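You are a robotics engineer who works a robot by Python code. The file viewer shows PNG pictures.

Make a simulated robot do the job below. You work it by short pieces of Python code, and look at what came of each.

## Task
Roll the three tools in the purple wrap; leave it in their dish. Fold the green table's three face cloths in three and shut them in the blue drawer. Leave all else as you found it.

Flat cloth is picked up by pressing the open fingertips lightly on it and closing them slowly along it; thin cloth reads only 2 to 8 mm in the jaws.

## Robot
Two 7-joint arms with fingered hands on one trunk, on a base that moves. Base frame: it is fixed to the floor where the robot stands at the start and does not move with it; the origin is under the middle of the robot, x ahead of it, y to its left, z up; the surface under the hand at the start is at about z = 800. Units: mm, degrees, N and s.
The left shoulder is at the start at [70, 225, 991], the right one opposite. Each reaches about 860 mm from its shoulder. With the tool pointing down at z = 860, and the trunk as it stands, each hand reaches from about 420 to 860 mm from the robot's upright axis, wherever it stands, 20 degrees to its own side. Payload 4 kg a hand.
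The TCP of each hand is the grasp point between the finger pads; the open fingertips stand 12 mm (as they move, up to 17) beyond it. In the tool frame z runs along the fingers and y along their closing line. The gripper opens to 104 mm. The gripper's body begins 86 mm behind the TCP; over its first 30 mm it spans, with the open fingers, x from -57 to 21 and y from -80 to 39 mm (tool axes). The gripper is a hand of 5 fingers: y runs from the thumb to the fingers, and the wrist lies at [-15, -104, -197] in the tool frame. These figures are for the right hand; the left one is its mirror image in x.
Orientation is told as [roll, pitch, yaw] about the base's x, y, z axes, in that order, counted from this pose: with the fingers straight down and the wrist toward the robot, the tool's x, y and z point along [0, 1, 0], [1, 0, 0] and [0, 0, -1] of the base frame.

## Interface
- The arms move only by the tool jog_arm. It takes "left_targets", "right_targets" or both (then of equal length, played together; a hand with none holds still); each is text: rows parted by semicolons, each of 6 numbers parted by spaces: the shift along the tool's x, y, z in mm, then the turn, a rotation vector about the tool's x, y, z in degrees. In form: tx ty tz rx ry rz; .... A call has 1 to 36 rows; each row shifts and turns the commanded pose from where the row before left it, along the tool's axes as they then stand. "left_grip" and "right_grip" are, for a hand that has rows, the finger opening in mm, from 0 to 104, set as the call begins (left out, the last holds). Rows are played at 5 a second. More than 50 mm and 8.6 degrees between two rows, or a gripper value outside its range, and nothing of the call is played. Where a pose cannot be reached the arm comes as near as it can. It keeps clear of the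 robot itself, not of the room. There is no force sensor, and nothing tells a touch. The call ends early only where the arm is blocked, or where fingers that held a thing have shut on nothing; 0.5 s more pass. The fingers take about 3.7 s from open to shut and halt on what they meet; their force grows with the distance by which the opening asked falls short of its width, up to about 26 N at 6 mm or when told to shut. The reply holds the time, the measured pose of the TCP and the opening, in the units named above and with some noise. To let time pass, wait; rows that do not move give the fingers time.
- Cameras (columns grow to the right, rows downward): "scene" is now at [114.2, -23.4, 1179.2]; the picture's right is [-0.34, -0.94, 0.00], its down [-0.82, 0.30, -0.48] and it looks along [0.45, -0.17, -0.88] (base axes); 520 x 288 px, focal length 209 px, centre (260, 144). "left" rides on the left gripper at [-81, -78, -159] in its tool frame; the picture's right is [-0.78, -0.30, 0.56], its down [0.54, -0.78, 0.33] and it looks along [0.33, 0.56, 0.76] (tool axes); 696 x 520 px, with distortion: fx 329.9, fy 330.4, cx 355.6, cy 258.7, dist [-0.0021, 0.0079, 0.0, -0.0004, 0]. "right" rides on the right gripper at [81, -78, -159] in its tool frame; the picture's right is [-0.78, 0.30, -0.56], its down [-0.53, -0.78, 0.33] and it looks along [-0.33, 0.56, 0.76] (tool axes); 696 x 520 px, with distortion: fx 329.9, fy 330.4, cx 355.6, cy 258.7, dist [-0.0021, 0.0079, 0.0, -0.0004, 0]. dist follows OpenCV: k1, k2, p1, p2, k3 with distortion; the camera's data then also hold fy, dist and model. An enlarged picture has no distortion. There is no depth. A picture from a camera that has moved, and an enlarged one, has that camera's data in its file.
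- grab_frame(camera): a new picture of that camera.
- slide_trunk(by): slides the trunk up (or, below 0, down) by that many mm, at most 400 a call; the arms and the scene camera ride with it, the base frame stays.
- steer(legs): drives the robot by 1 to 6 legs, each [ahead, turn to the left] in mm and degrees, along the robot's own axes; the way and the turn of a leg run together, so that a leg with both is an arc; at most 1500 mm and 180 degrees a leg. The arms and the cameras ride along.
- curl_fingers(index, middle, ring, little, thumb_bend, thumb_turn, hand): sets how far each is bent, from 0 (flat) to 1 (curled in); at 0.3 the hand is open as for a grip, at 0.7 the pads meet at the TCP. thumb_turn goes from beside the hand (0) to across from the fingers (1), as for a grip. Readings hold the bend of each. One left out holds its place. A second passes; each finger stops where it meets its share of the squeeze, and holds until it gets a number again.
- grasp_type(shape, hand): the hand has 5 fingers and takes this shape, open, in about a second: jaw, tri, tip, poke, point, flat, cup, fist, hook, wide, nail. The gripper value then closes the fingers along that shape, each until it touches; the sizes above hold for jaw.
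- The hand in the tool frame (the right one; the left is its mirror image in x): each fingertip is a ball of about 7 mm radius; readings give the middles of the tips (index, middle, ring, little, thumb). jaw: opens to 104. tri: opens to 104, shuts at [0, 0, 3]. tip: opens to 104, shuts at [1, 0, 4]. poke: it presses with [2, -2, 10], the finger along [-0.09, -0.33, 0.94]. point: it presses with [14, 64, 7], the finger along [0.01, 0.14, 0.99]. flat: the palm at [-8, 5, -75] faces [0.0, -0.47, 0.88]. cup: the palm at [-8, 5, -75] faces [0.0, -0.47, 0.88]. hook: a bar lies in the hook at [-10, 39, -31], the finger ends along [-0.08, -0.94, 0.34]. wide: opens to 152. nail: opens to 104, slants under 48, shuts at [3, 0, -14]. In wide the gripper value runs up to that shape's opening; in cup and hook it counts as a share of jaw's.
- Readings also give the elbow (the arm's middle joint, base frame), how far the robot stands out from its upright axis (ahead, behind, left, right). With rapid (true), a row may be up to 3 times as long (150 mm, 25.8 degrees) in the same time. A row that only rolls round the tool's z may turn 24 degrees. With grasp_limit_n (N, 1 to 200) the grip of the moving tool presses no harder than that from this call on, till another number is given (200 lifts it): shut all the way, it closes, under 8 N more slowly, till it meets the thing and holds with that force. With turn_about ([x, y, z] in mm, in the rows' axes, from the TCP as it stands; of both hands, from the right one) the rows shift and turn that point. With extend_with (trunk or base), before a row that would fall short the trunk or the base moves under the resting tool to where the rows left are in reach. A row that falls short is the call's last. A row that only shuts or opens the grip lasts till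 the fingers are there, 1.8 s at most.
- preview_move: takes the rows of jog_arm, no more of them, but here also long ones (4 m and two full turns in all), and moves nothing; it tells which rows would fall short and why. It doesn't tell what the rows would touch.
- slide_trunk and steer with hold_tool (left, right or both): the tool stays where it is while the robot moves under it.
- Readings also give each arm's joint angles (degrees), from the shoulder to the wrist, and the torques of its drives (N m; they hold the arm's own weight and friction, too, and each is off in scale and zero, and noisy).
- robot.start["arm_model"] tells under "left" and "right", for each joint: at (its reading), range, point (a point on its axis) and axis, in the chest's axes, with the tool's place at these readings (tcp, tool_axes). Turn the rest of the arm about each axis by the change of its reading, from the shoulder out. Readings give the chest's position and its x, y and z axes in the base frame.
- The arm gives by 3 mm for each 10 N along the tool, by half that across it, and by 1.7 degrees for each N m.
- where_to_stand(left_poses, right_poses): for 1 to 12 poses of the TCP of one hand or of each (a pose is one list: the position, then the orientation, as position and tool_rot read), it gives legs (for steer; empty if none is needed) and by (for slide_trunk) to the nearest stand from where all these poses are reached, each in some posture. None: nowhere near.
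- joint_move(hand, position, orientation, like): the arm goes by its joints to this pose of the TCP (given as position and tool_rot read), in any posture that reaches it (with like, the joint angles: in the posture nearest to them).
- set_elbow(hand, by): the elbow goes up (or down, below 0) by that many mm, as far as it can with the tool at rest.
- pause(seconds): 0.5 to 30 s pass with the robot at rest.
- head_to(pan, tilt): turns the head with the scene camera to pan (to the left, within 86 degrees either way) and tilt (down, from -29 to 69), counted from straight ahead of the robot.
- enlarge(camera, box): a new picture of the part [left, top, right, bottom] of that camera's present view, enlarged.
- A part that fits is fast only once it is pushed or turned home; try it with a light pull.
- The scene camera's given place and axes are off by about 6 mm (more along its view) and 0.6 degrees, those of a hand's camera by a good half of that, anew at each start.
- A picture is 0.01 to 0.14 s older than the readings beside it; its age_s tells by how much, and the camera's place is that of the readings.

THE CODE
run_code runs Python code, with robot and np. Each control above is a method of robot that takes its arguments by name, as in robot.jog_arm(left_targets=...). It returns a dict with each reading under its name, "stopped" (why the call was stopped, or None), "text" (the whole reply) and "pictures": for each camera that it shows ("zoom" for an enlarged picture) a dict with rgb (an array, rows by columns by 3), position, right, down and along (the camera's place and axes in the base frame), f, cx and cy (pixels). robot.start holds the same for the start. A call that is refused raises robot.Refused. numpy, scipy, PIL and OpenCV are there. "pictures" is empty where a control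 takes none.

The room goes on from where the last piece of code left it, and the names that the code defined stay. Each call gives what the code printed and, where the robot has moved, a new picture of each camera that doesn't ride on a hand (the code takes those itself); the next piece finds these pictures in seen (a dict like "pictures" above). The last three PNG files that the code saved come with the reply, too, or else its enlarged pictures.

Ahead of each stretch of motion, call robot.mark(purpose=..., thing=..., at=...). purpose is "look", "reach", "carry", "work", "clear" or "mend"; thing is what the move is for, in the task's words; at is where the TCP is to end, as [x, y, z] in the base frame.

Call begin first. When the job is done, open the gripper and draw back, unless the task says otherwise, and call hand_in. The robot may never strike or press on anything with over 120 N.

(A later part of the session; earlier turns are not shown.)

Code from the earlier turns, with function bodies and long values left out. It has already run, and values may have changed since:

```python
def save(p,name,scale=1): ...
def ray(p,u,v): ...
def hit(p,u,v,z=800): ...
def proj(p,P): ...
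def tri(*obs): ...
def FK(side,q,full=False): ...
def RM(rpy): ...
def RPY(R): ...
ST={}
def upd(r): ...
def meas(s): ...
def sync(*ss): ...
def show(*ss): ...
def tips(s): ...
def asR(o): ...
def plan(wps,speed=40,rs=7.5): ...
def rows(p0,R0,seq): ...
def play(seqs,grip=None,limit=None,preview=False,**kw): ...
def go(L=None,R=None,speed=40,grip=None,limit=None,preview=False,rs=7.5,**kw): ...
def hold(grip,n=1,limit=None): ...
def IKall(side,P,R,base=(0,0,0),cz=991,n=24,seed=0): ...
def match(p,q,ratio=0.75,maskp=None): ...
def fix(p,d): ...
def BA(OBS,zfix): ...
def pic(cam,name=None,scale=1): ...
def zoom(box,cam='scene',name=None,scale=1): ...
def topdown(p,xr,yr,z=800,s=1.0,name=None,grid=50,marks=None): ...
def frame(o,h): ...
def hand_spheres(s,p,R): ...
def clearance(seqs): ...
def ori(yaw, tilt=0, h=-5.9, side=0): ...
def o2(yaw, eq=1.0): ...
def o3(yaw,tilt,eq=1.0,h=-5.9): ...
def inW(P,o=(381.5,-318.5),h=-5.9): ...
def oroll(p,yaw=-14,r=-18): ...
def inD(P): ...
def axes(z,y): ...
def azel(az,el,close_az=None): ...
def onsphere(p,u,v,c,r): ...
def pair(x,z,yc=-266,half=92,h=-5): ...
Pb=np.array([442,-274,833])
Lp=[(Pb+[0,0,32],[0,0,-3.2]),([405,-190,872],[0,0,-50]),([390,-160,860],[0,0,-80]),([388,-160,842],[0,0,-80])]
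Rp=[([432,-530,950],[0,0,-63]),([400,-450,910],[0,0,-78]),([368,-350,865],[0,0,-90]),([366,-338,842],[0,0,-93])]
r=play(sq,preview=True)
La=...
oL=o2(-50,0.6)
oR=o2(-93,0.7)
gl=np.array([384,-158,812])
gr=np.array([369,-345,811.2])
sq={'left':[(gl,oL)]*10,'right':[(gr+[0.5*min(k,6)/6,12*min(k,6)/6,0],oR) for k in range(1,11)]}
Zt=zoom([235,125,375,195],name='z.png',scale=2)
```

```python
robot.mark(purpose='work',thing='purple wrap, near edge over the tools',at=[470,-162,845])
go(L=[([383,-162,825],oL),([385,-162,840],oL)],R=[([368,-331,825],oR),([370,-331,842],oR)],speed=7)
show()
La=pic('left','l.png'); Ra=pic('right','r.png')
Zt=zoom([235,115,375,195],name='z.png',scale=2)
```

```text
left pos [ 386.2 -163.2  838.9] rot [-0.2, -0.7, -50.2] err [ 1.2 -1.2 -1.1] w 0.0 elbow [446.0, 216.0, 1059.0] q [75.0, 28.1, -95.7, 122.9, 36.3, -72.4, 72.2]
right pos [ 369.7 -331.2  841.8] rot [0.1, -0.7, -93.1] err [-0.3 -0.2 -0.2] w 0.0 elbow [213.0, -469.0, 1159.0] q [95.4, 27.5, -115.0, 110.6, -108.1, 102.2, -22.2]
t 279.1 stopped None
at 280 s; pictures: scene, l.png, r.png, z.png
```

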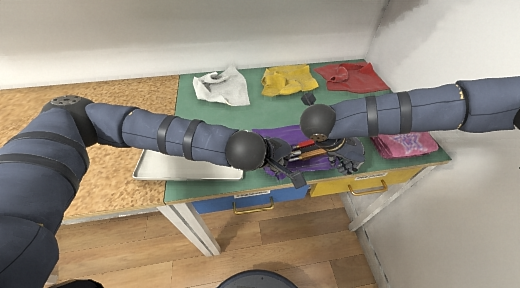

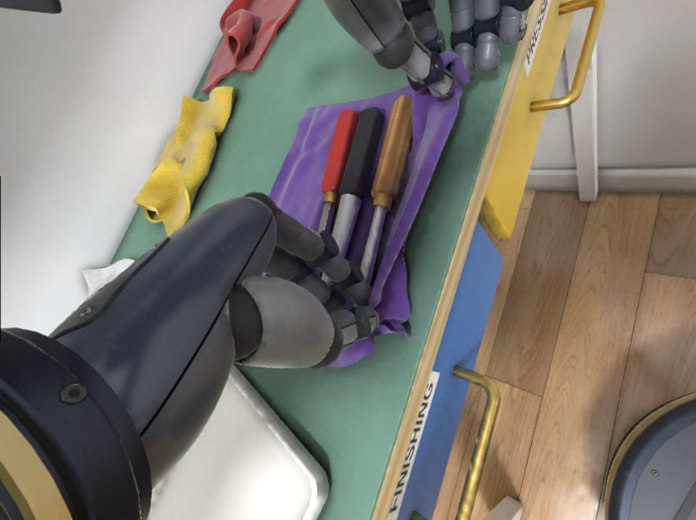

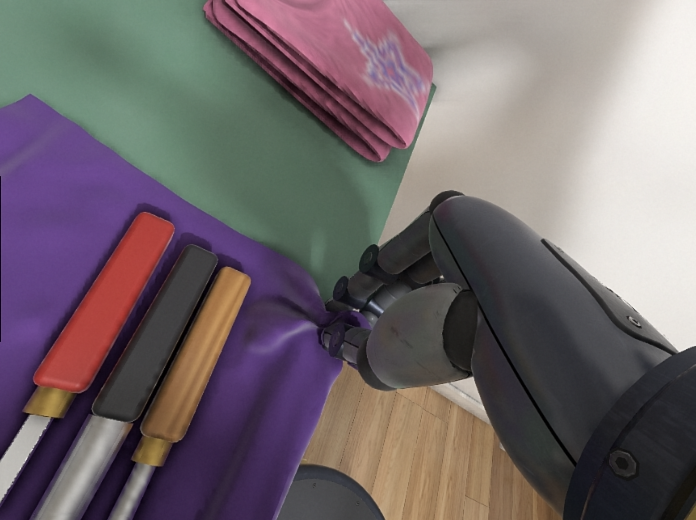

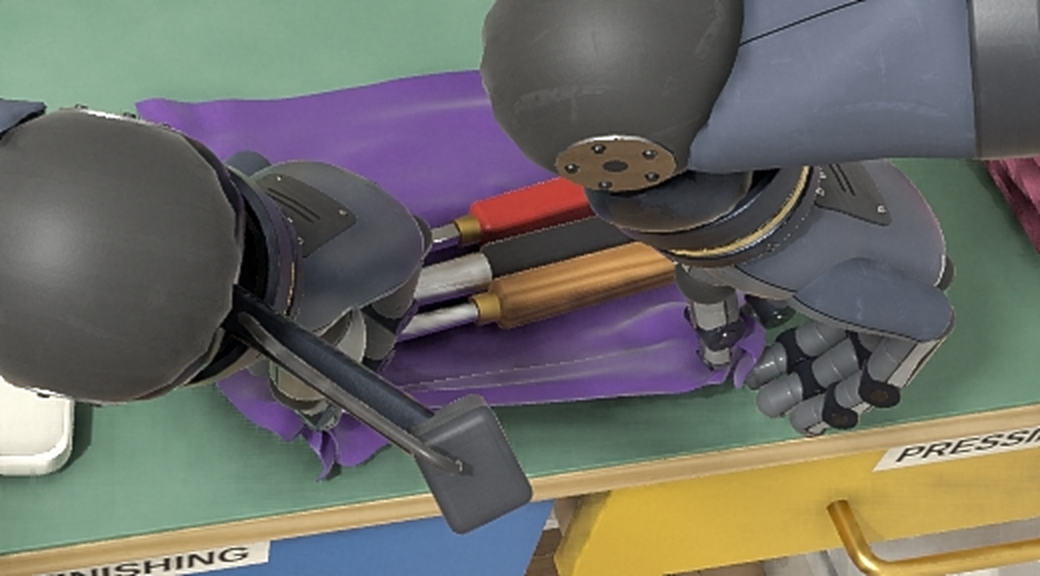

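```python
robot.mark(purpose='mend',thing='purple wrap, near edge',at=[378,-160,817])
go(L=[([376,-161,826],oL),([378,-160,816],oL)],R=[([360,-331,827],oR),([362,-332,816],oR)],speed=6)
sq={'left':[([378,-160+1*k,816],oL) for k in range(1,5)],'right':[([362,-332-3*k,816],oR) for k in range(1,5)]}
sq={s:[(np.array(p,float),R) for p,R in v] for s,v in sq.items()}
play(sq,grip={'left':30,'right':34})
robot.mark(purpose='reach',thing='three tools on the wrap',at=[450,-290,817])
Lp=[([372,-155,845],oL),([410,-200,875],RM([0,0,-25])),([445,-280,862],RM([0,0,3]))]
Rp=[([358,-350,850],oR),([400,-470,925],RM([0,0,-75])),([435,-535,955],RM([0,0,-62]))]
sq=plan({'left':Lp,'right':Rp},[14,35,30]); print(clearance(sq))
play({s:v[:3] for s,v in sq.items()}); play({s:v[3:] for s,v in sq.items()},grip={'left':80})
show()
La=pic('left','l.png')
topdown(La,(330,620),(-410,-110),818,3.4,'t.png',grid=20,marks=tips('left'))
Zt=zoom([235,105,375,195],name='z.png',scale=2)
```

```text
[51, 54, 55, 57, 67, 79, 86, 84, 80, 76, 64]
left pos [ 445.7 -279.5  860.8] rot [-0.1, 0.0, 3.0] err [ 0.7  0.5 -1.2] w 79.0 elbow [408.0, 33.0, 1053.0] q [74.6, -4.8, -87.2, 82.4, 38.5, -102.9, 104.3]
right pos [ 434.7 -534.3  956.3] rot [-0.1, -0.1, -62.3] err [-0.3  0.7  1.3] w 33.8 elbow [83.0, -545.0, 1209.0] q [111.5, 52.7, -116.9, 98.4, -116.3, 77.8, -87.8]
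t 285.5 stopped None
at 286 s; pictures: scene, l.png, t.png, z.png
```

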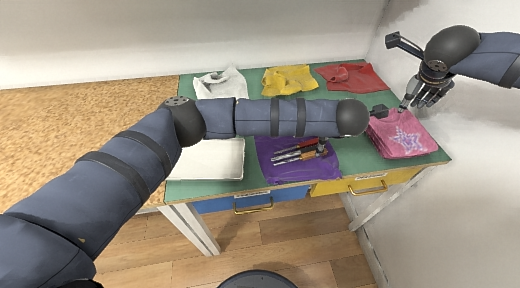

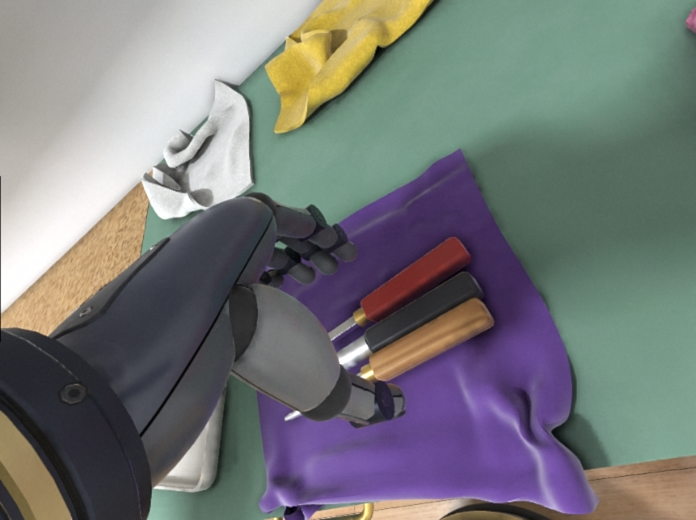

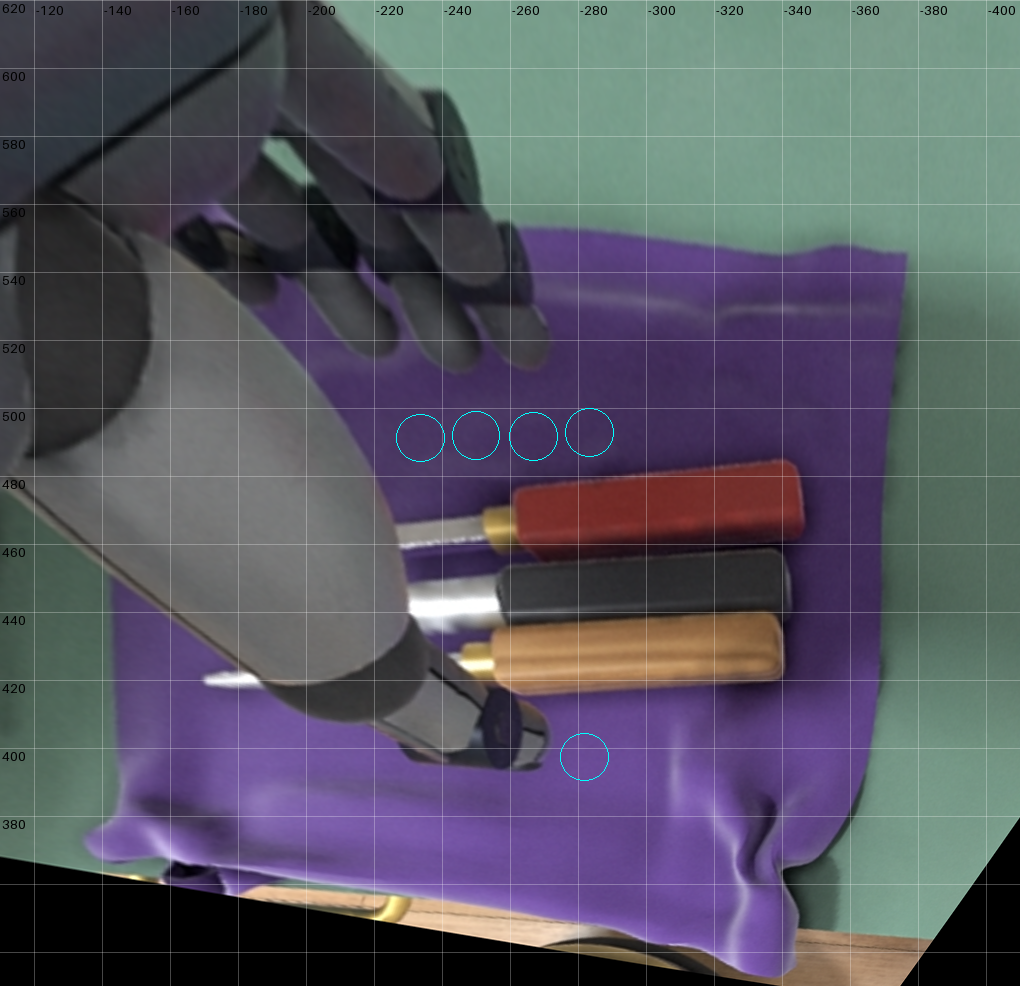

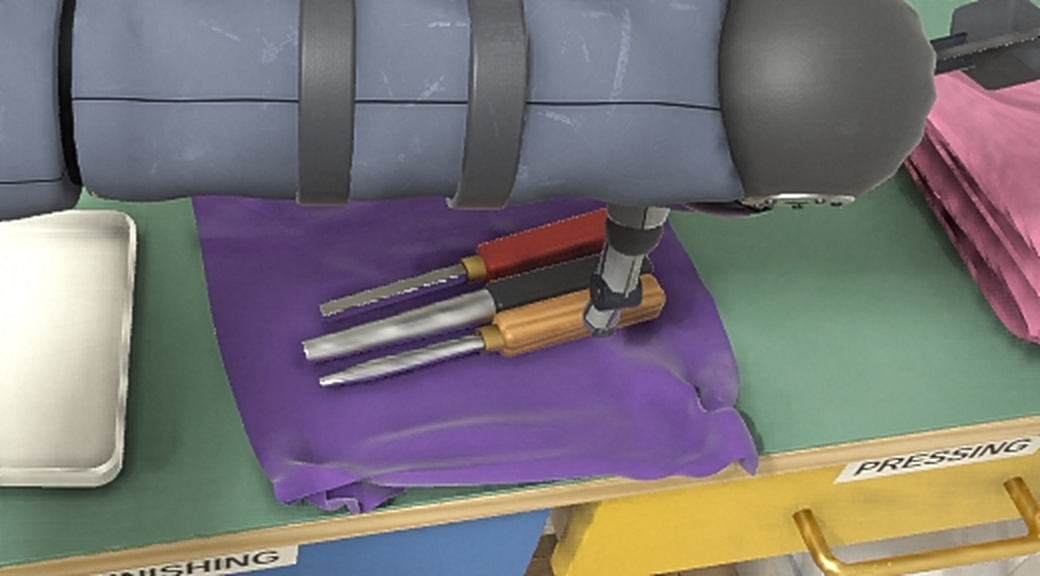

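```python
import inspect
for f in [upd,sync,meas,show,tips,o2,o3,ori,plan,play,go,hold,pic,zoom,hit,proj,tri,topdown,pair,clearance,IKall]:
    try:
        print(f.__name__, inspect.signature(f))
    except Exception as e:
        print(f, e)
show('left','right')
ps=pic('scene','s.png',2)
pl=pic('left','l.png',1.5)
```

```text
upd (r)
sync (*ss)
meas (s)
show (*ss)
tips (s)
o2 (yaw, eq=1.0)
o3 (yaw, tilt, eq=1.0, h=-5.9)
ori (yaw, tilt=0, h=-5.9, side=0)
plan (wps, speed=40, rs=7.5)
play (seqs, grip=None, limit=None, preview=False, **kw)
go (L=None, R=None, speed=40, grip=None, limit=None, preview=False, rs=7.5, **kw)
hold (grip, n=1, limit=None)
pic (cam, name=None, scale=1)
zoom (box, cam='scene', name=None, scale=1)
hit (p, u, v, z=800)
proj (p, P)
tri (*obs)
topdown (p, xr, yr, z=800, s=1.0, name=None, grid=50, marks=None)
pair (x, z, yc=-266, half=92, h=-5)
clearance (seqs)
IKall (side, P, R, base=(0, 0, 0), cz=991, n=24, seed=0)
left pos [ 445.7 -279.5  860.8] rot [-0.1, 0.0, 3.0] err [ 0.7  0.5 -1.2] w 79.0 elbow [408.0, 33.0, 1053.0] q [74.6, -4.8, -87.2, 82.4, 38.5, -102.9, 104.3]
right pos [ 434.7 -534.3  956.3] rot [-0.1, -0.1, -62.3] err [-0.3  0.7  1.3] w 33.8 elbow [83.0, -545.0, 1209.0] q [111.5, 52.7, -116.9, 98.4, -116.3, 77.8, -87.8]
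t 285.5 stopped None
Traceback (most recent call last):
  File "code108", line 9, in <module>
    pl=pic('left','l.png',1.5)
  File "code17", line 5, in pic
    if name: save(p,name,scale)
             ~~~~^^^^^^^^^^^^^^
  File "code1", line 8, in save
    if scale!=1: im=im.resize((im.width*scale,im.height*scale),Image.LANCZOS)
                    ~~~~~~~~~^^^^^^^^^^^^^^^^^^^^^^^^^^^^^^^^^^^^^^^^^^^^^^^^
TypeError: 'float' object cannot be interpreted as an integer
at 286 s; pictures: s.png
```

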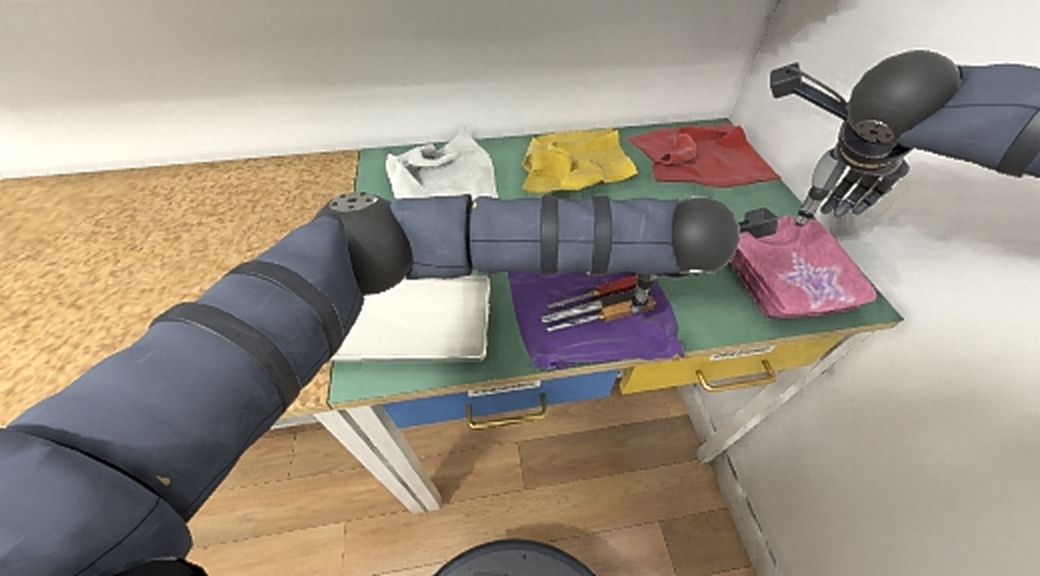

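```python
pl=pic('left','l.png',2)
pr=pic('right','r.png',1)
z=zoom([240,125,360,195],'scene','z.png',2)
print(tips('left'))
```

```text
[[ 492.8 -283.4  857.1]
 [ 491.7 -267.   856.7]
 [ 491.9 -250.   861. ]
 [ 491.2 -233.6  875.4]
 [ 397.3 -281.9  858.1]]
at 286 s; pictures: l.png, r.png, z.png
```

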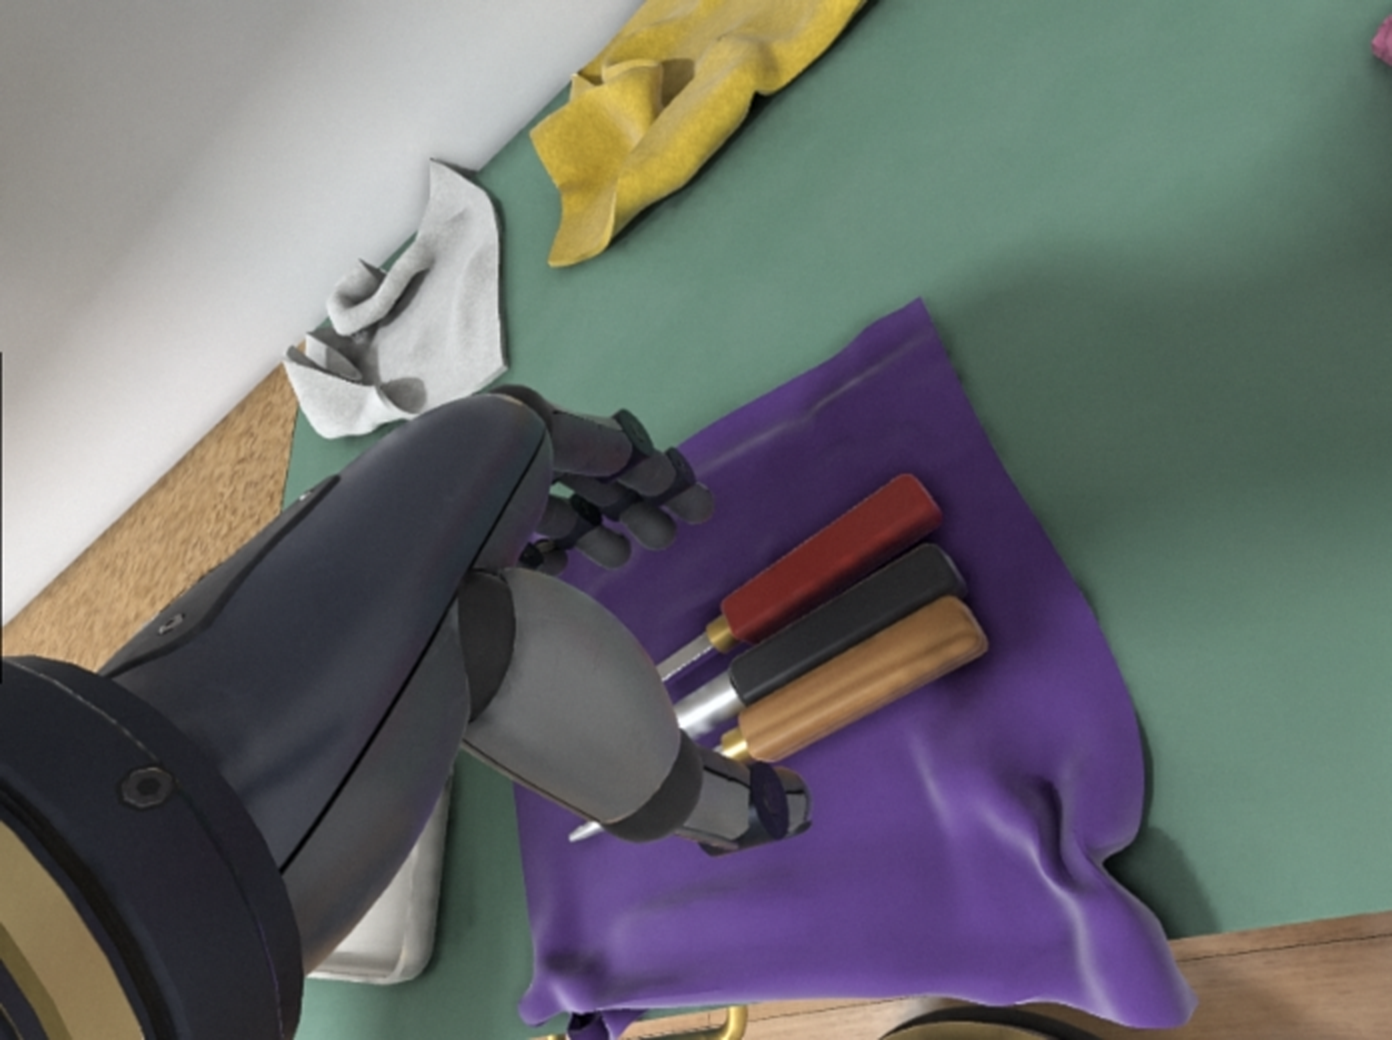

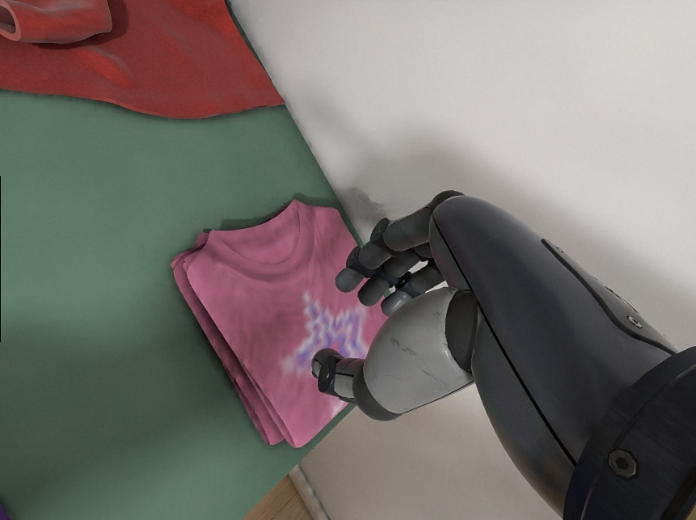

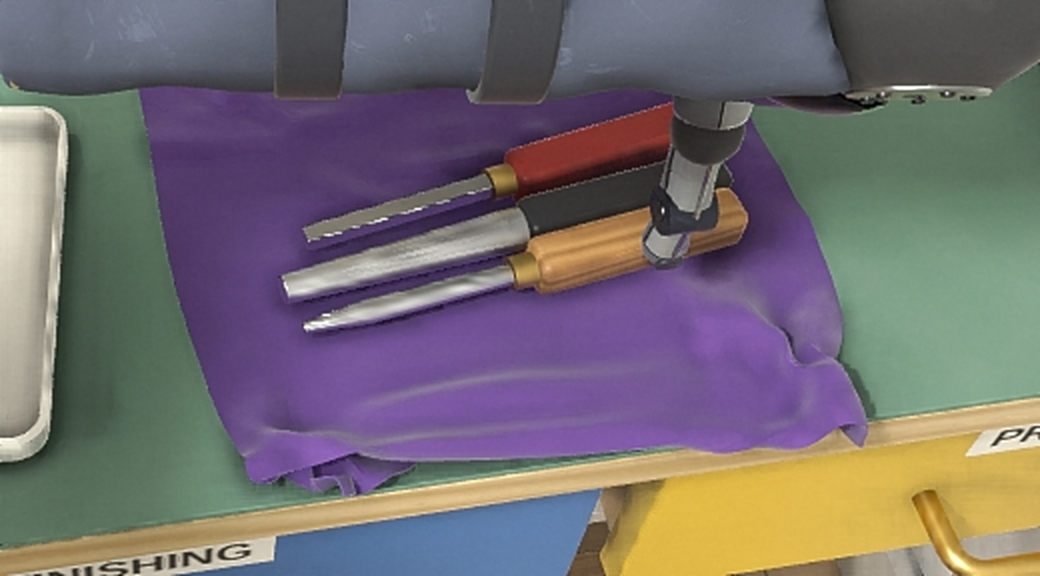

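```python
topdown(pl,(320,620),(-420,-100),z=803,s=3.0,name='t1.png',grid=20)
topdown(pl,(380,520),(-380,-220),z=819,s=5.0,name='t2.png',grid=10)
topdown(z,(320,560),(-420,-100),z=806,s=3.0,name='t3.png',grid=20)
```

```text
at 286 s; pictures: t1.png, t2.png, t3.png
```

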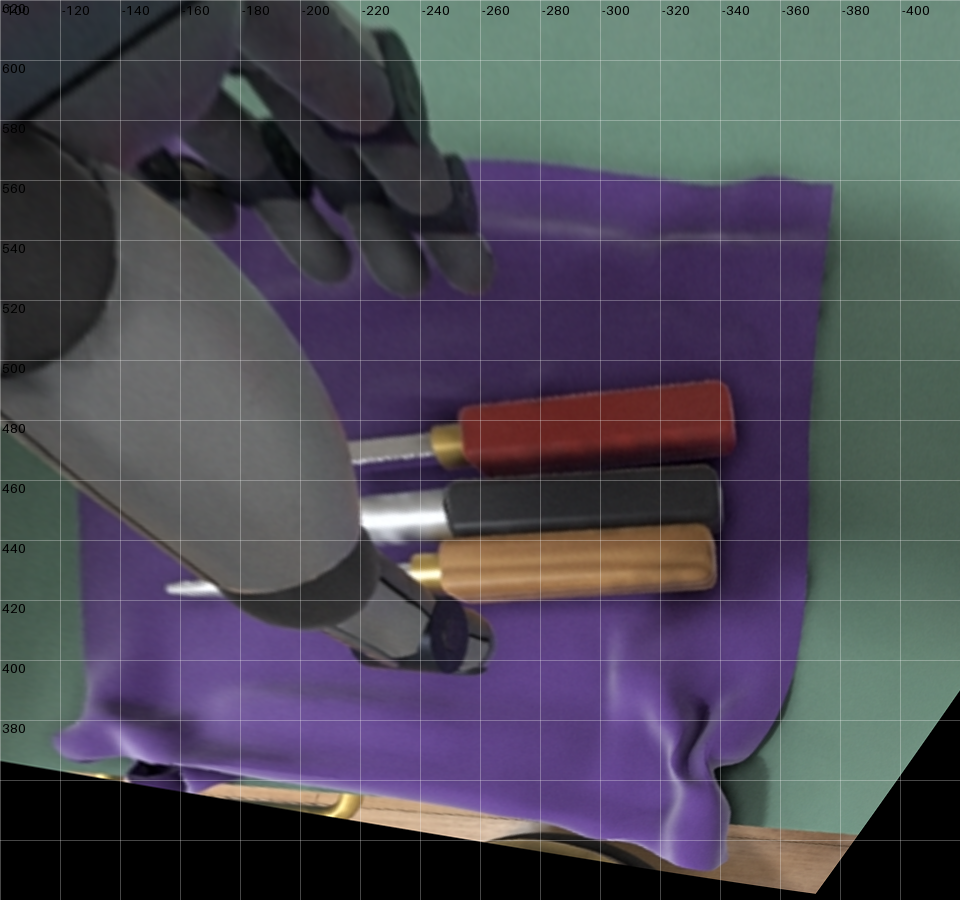

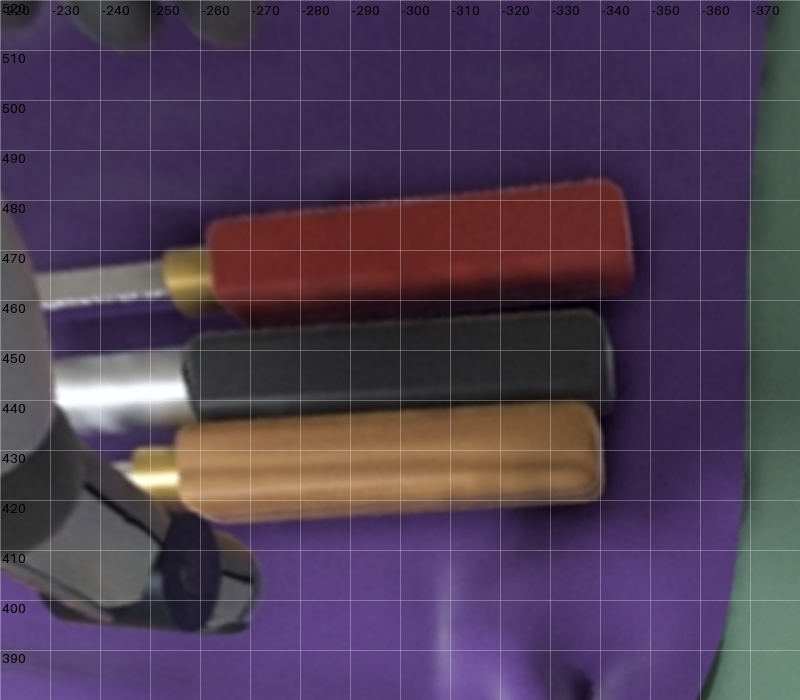

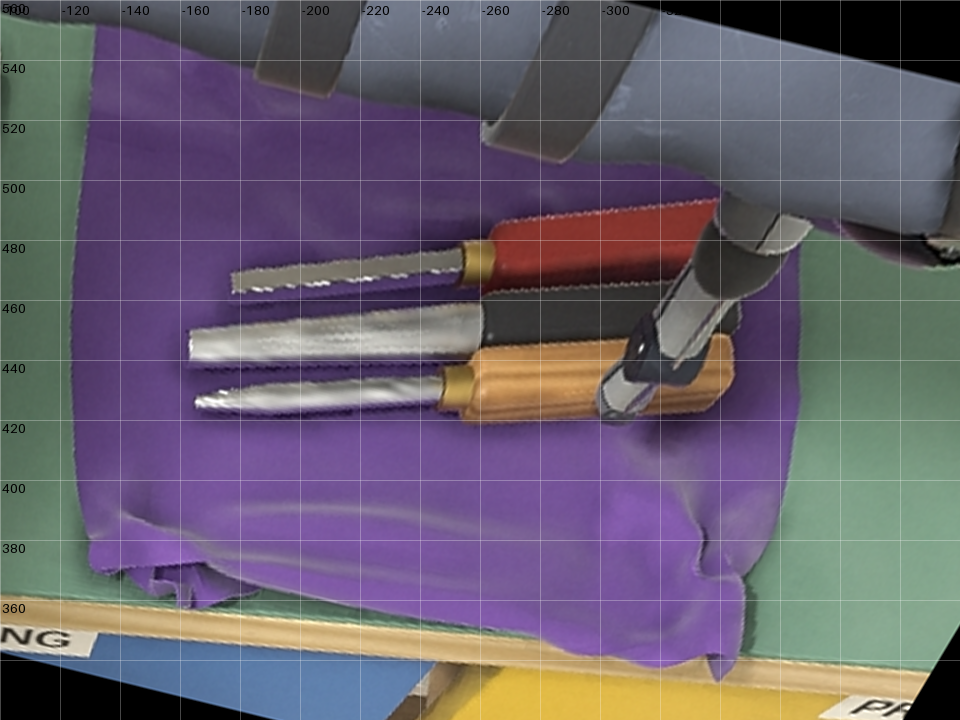

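```python
robot.mark(purpose='reach',thing='three tools',at=[451,-297,817])
r=go(L=[([451,-296,836],o2(3,0.6)),([451,-297,817],o2(3,0.6))],speed=[25,12])
r=hold({'left':42},n=6,limit=12)
show('left'); print(tips('left'))
pl=pic('left','l.png',2)
```

```text
left pos [ 451.9 -297.9  815.4] rot [-0.2, -0.5, 3.0] err [ 0.9 -0.9 -1.6] w 47.3 elbow [394.0, 18.0, 1036.0] q [71.6, -8.1, -91.0, 74.2, 35.8, -96.6, 104.5]
t 293.0 stopped None
[[ 484.3 -302.9  810.8]
 [ 482.1 -285.   811.4]
 [ 480.9 -269.7  816.1]
 [ 477.6 -253.9  826.8]
 [ 420.3 -300.5  812. ]]
at 293 s; pictures: scene, l.png
```

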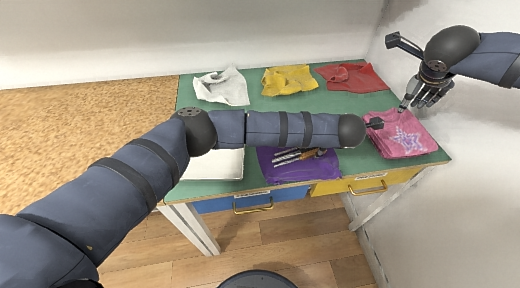

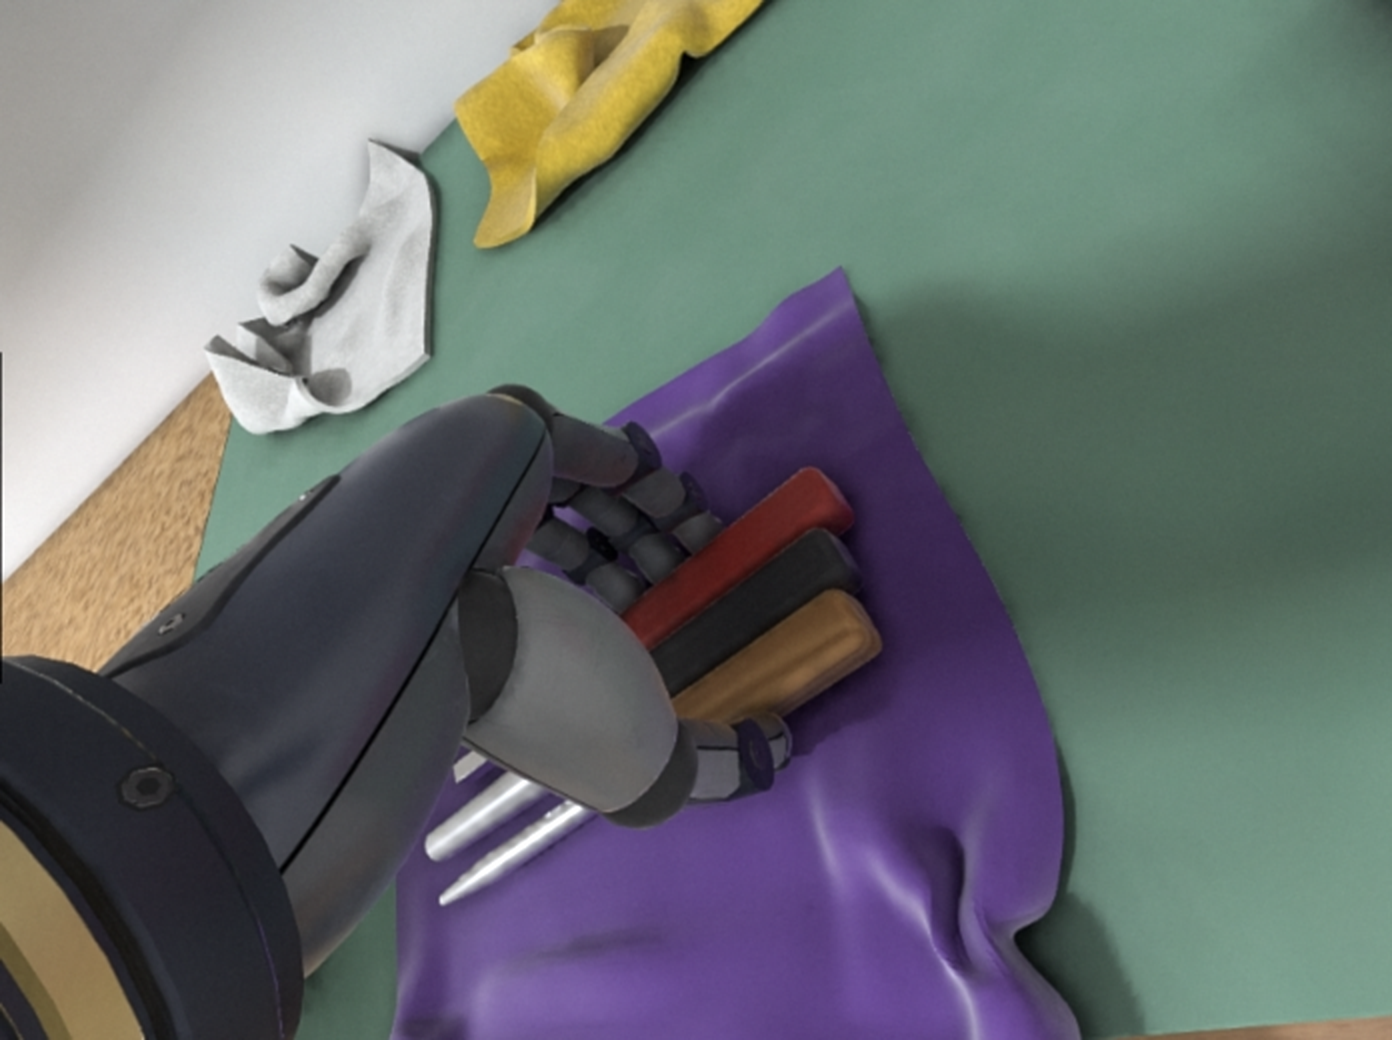

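```python
robot.mark(purpose='carry',thing='three tools',at=[462,-291,817])
r=go(L=[([452,-297,824],o2(2.5,0.6)),([461,-292,824],o2(-4,0.6)),([462,-291,817.5],o2(-4.5,0.6))],speed=[5,6,5],rs=2.5)
show('left'); print(tips('left'))
pl=pic('left','l.png',1)
z=zoom([240,125,360,195],'scene','z.png',2)
topdown(z,(320,560),(-420,-100),z=806,s=3.0,name='t3.png',grid=20)
```

```text
left pos [ 463.2 -291.9  816. ] rot [-0.1, -0.5, -4.3] err [ 1.2 -0.9 -1.5] w 47.2 elbow [405.0, 38.0, 1038.0] q [72.2, -4.2, -91.2, 77.8, 35.4, -91.9, 98.6]
t 294.7 stopped None
[[ 494.7 -301.   811.4]
 [ 494.8 -283.   812. ]
 [ 495.5 -267.7  816.7]
 [ 494.3 -251.5  827.5]
 [ 430.3 -289.   813.2]]
at 295 s; pictures: scene, l.png, z.png, t3.png
```

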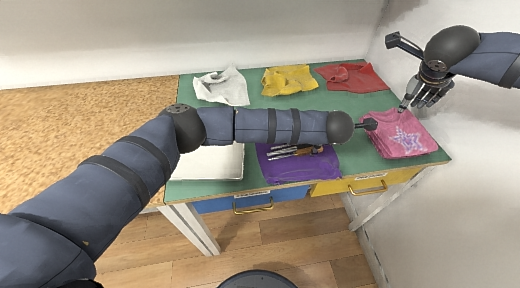

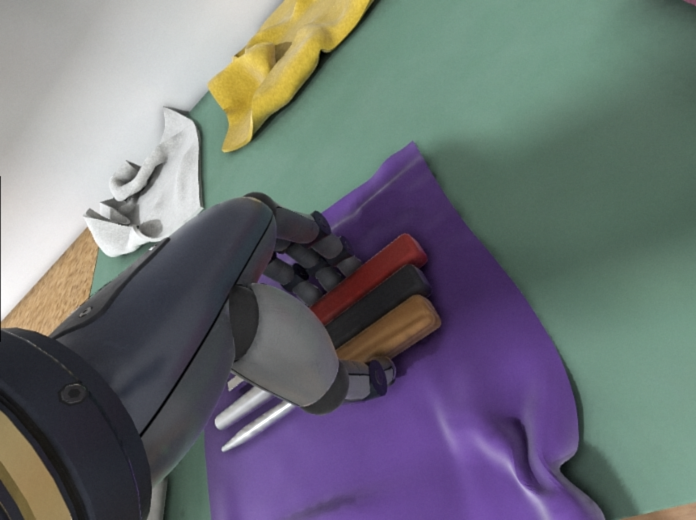

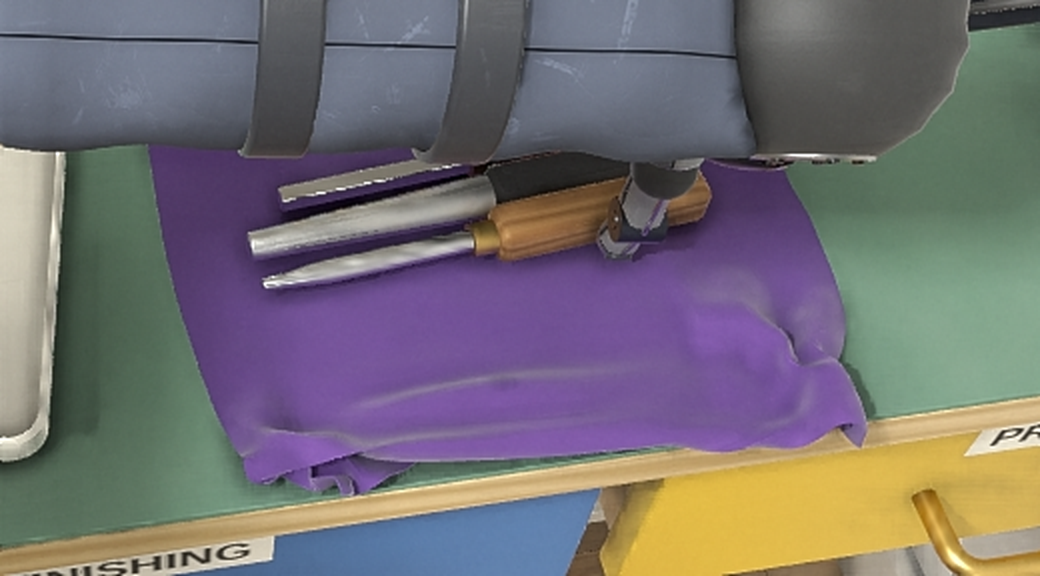

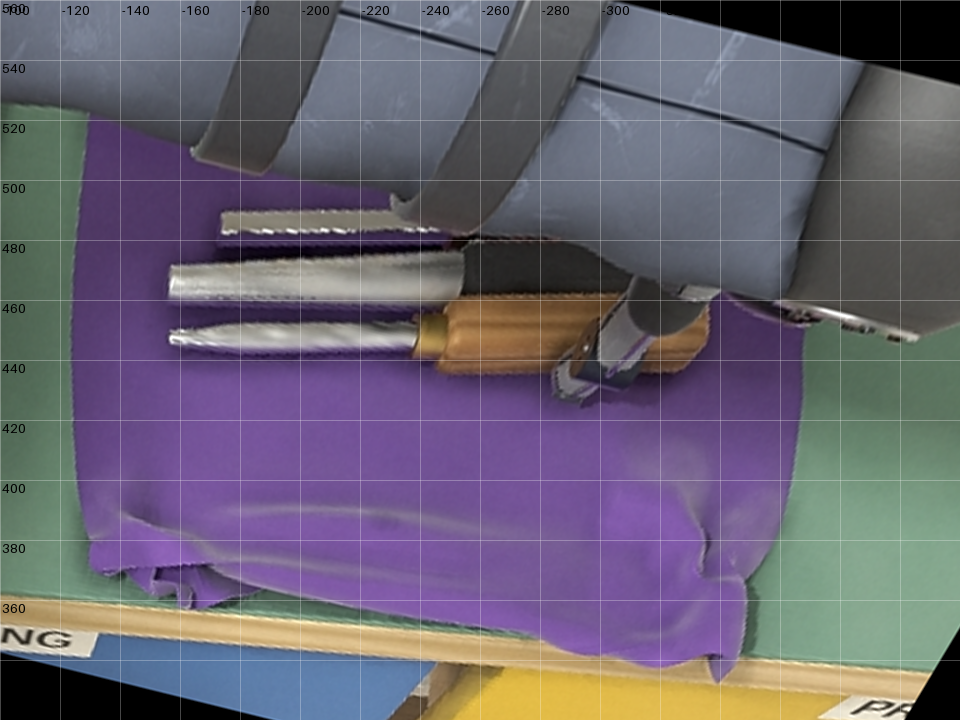

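```python
robot.mark(purpose='clear',thing='three tools',at=[465,-288,860])
r=hold({'left':58},n=3)
L=[([463,-290,850],o2(-6,0.6)),([510,-225,880],o2(-50,0.6)),([558,-167,850],o2(-95,0.6))]
R=[([445,-525,956],o2(-64,0.6)),([500,-440,925],o2(-80,0.6)),([545,-333,850],o2(-95,0.6))]
seq=plan({'left':L,'right':R},speed=[20,35,30])
print(clearance(seq))
play(seq,preview=True)
```

```text
[74, 64, 67, 72, 73, 75, 78, 82, 84, 79, 66, 52, 38, 24]
14 rows: every row is in reach
left fingertips at the last pose, as now bent (base frame): [[550.0, -203.0, 845.0], [567.0, -205.0, 845.0], [583.0, -206.0, 849.0], [597.0, -210.0, 861.0], [562.0, -130.0, 845.0]]
right fingertips at the last pose, as now bent (base frame): [[549.0, -358.0, 847.0], [532.0, -356.0, 847.0], [516.0, -355.0, 851.0], [501.0, -355.0, 863.0], [547.0, -308.0, 847.0]]
at 296 s; pictures: scene
```

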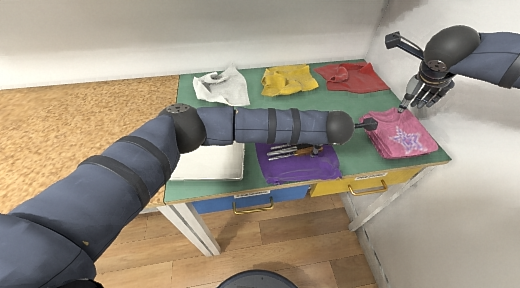

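```python
robot.mark(purpose='reach',thing='purple wrap far edge',at=[558,-167,850])
r=play(seq,grip={'right':50})
show('left','right')
pl=pic('left','l.png',1); pr=pic('right','r.png',1)
z=zoom([240,110,360,195],'scene','z.png',2)
```

```text
left pos [ 558.4 -167.7  848.4] rot [-0.2, -0.8, -95.2] err [ 0.4 -0.7 -1.6] w 58.9 elbow [446.0, 216.0, 1062.0] q [74.7, 28.0, -82.0, 76.4, 97.5, -54.9, -34.9]
right pos [ 544.2 -333.2  850.3] rot [0.2, -0.7, -95.0] err [-0.8 -0.2  0.3] w 49.5 elbow [280.0, -369.0, 1143.0] q [92.2, 6.5, -113.3, 61.7, -105.7, 95.4, -48.4]
t 299.7 stopped None
at 300 s; pictures: scene, l.png, r.png, z.png
```

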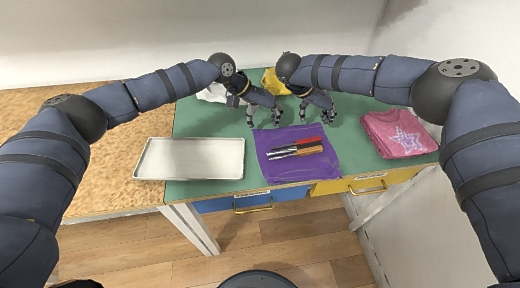

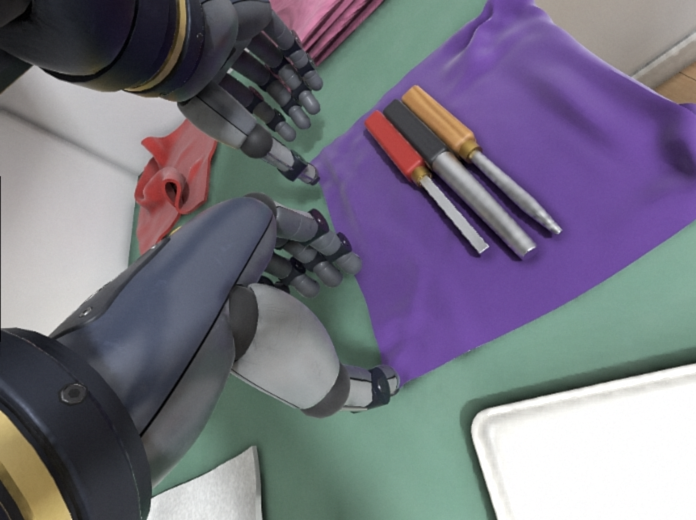

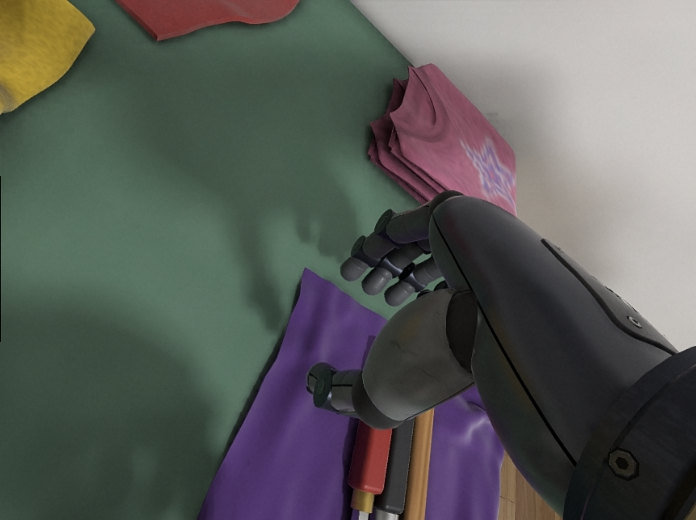

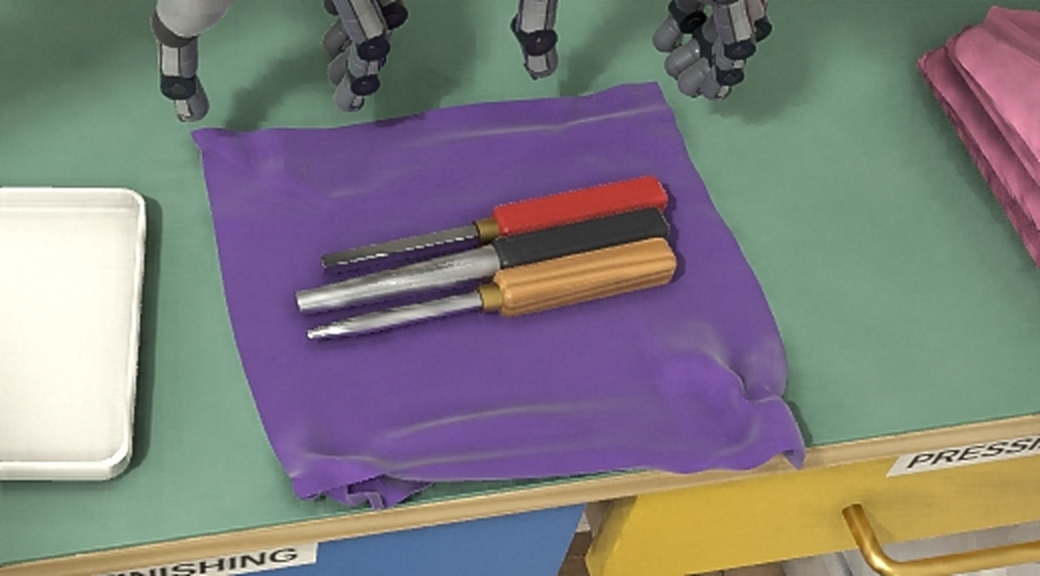

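```python
topdown(z,(320,620),(-420,-100),z=804,s=3.0,name='t3.png',grid=20)
topdown(pl,(420,620),(-400,-100),z=804,s=3.5,name='t1.png',grid=20)
topdown(pr,(420,620),(-400,-100),z=804,s=3.5,name='t2.png',grid=20)
```

```text
at 300 s; pictures: t3.png, t1.png, t2.png
```

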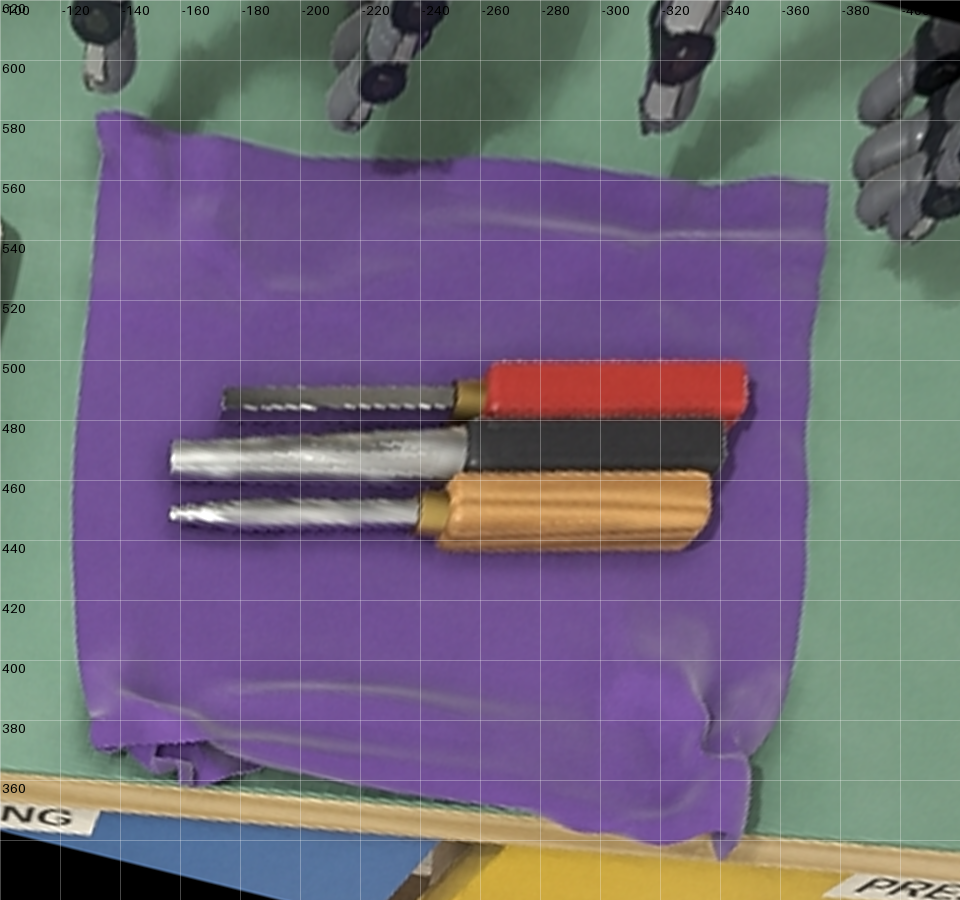

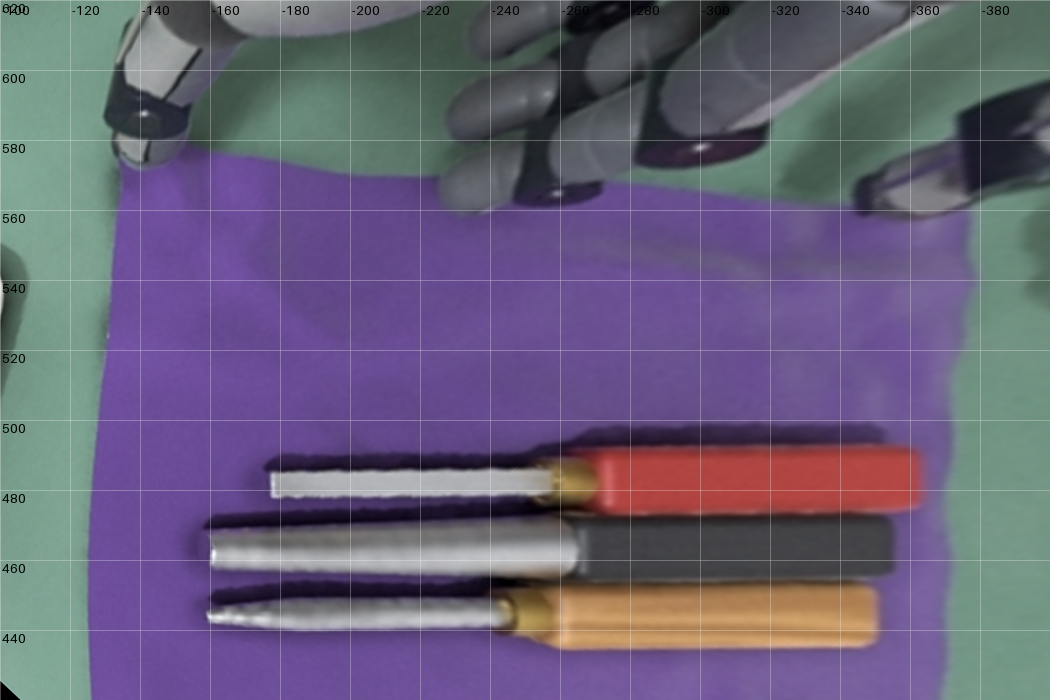

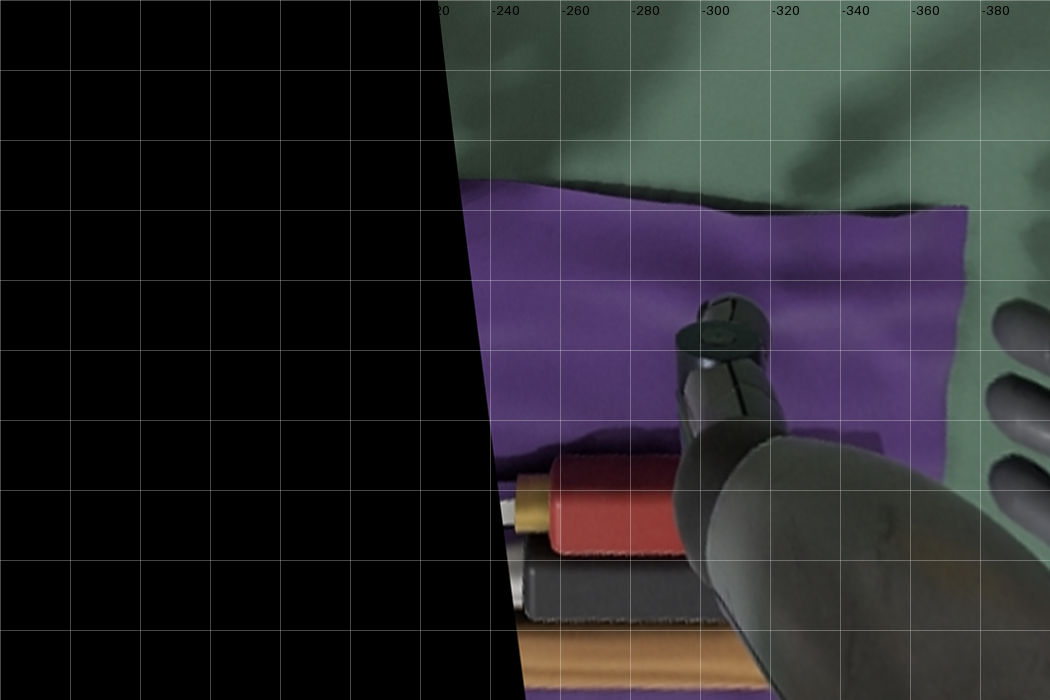

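```python
robot.mark(purpose='reach',thing='purple wrap far edge',at=[556,-177,812])
L=[([556,-177,824],o2(-97,0.6)),([556,-177,812.5],o2(-97,0.6))]
R=[([546.5,-330,824],o2(-94,0.6)),([546.5,-330,811],o2(-94,0.6))]
seq=plan({'left':L,'right':R},speed=[20,7])
print(clearance(seq))
r=play(seq,grip={'left':50,'right':50})
show('left','right'); print(tips('left')); print(tips('right'))
```

```text
[16, 13, 12, 12]
left pos [ 556.3 -178.8  812.7] rot [-0.2, -0.8, -97.1] err [ 0.3 -1.8  0.2] w 48.8 elbow [444.0, 199.0, 1046.0] q [72.2, 24.9, -83.5, 71.7, 98.5, -52.8, -40.0]
right pos [ 546.6 -330.   812.4] rot [0.2, -0.7, -94.1] err [0.1 0.  1.4] w 49.7 elbow [284.0, -359.0, 1120.0] q [88.3, 4.7, -114.7, 58.3, -107.5, 92.2, -48.4]
t 300.9 stopped None
[[ 546.3 -210.2  808.8]
 [ 563.2 -211.6  809.4]
 [ 578.5 -215.5  813. ]
 [ 593.6 -217.6  824.8]
 [ 560.7 -147.   809.7]]
[[ 550.4 -361.6  808.6]
 [ 533.8 -361.5  809.3]
 [ 517.4 -359.5  812.1]
 [ 500.5 -360.7  824.6]
 [ 549.7 -296.5  809. ]]
at 301 s; pictures: scene
```

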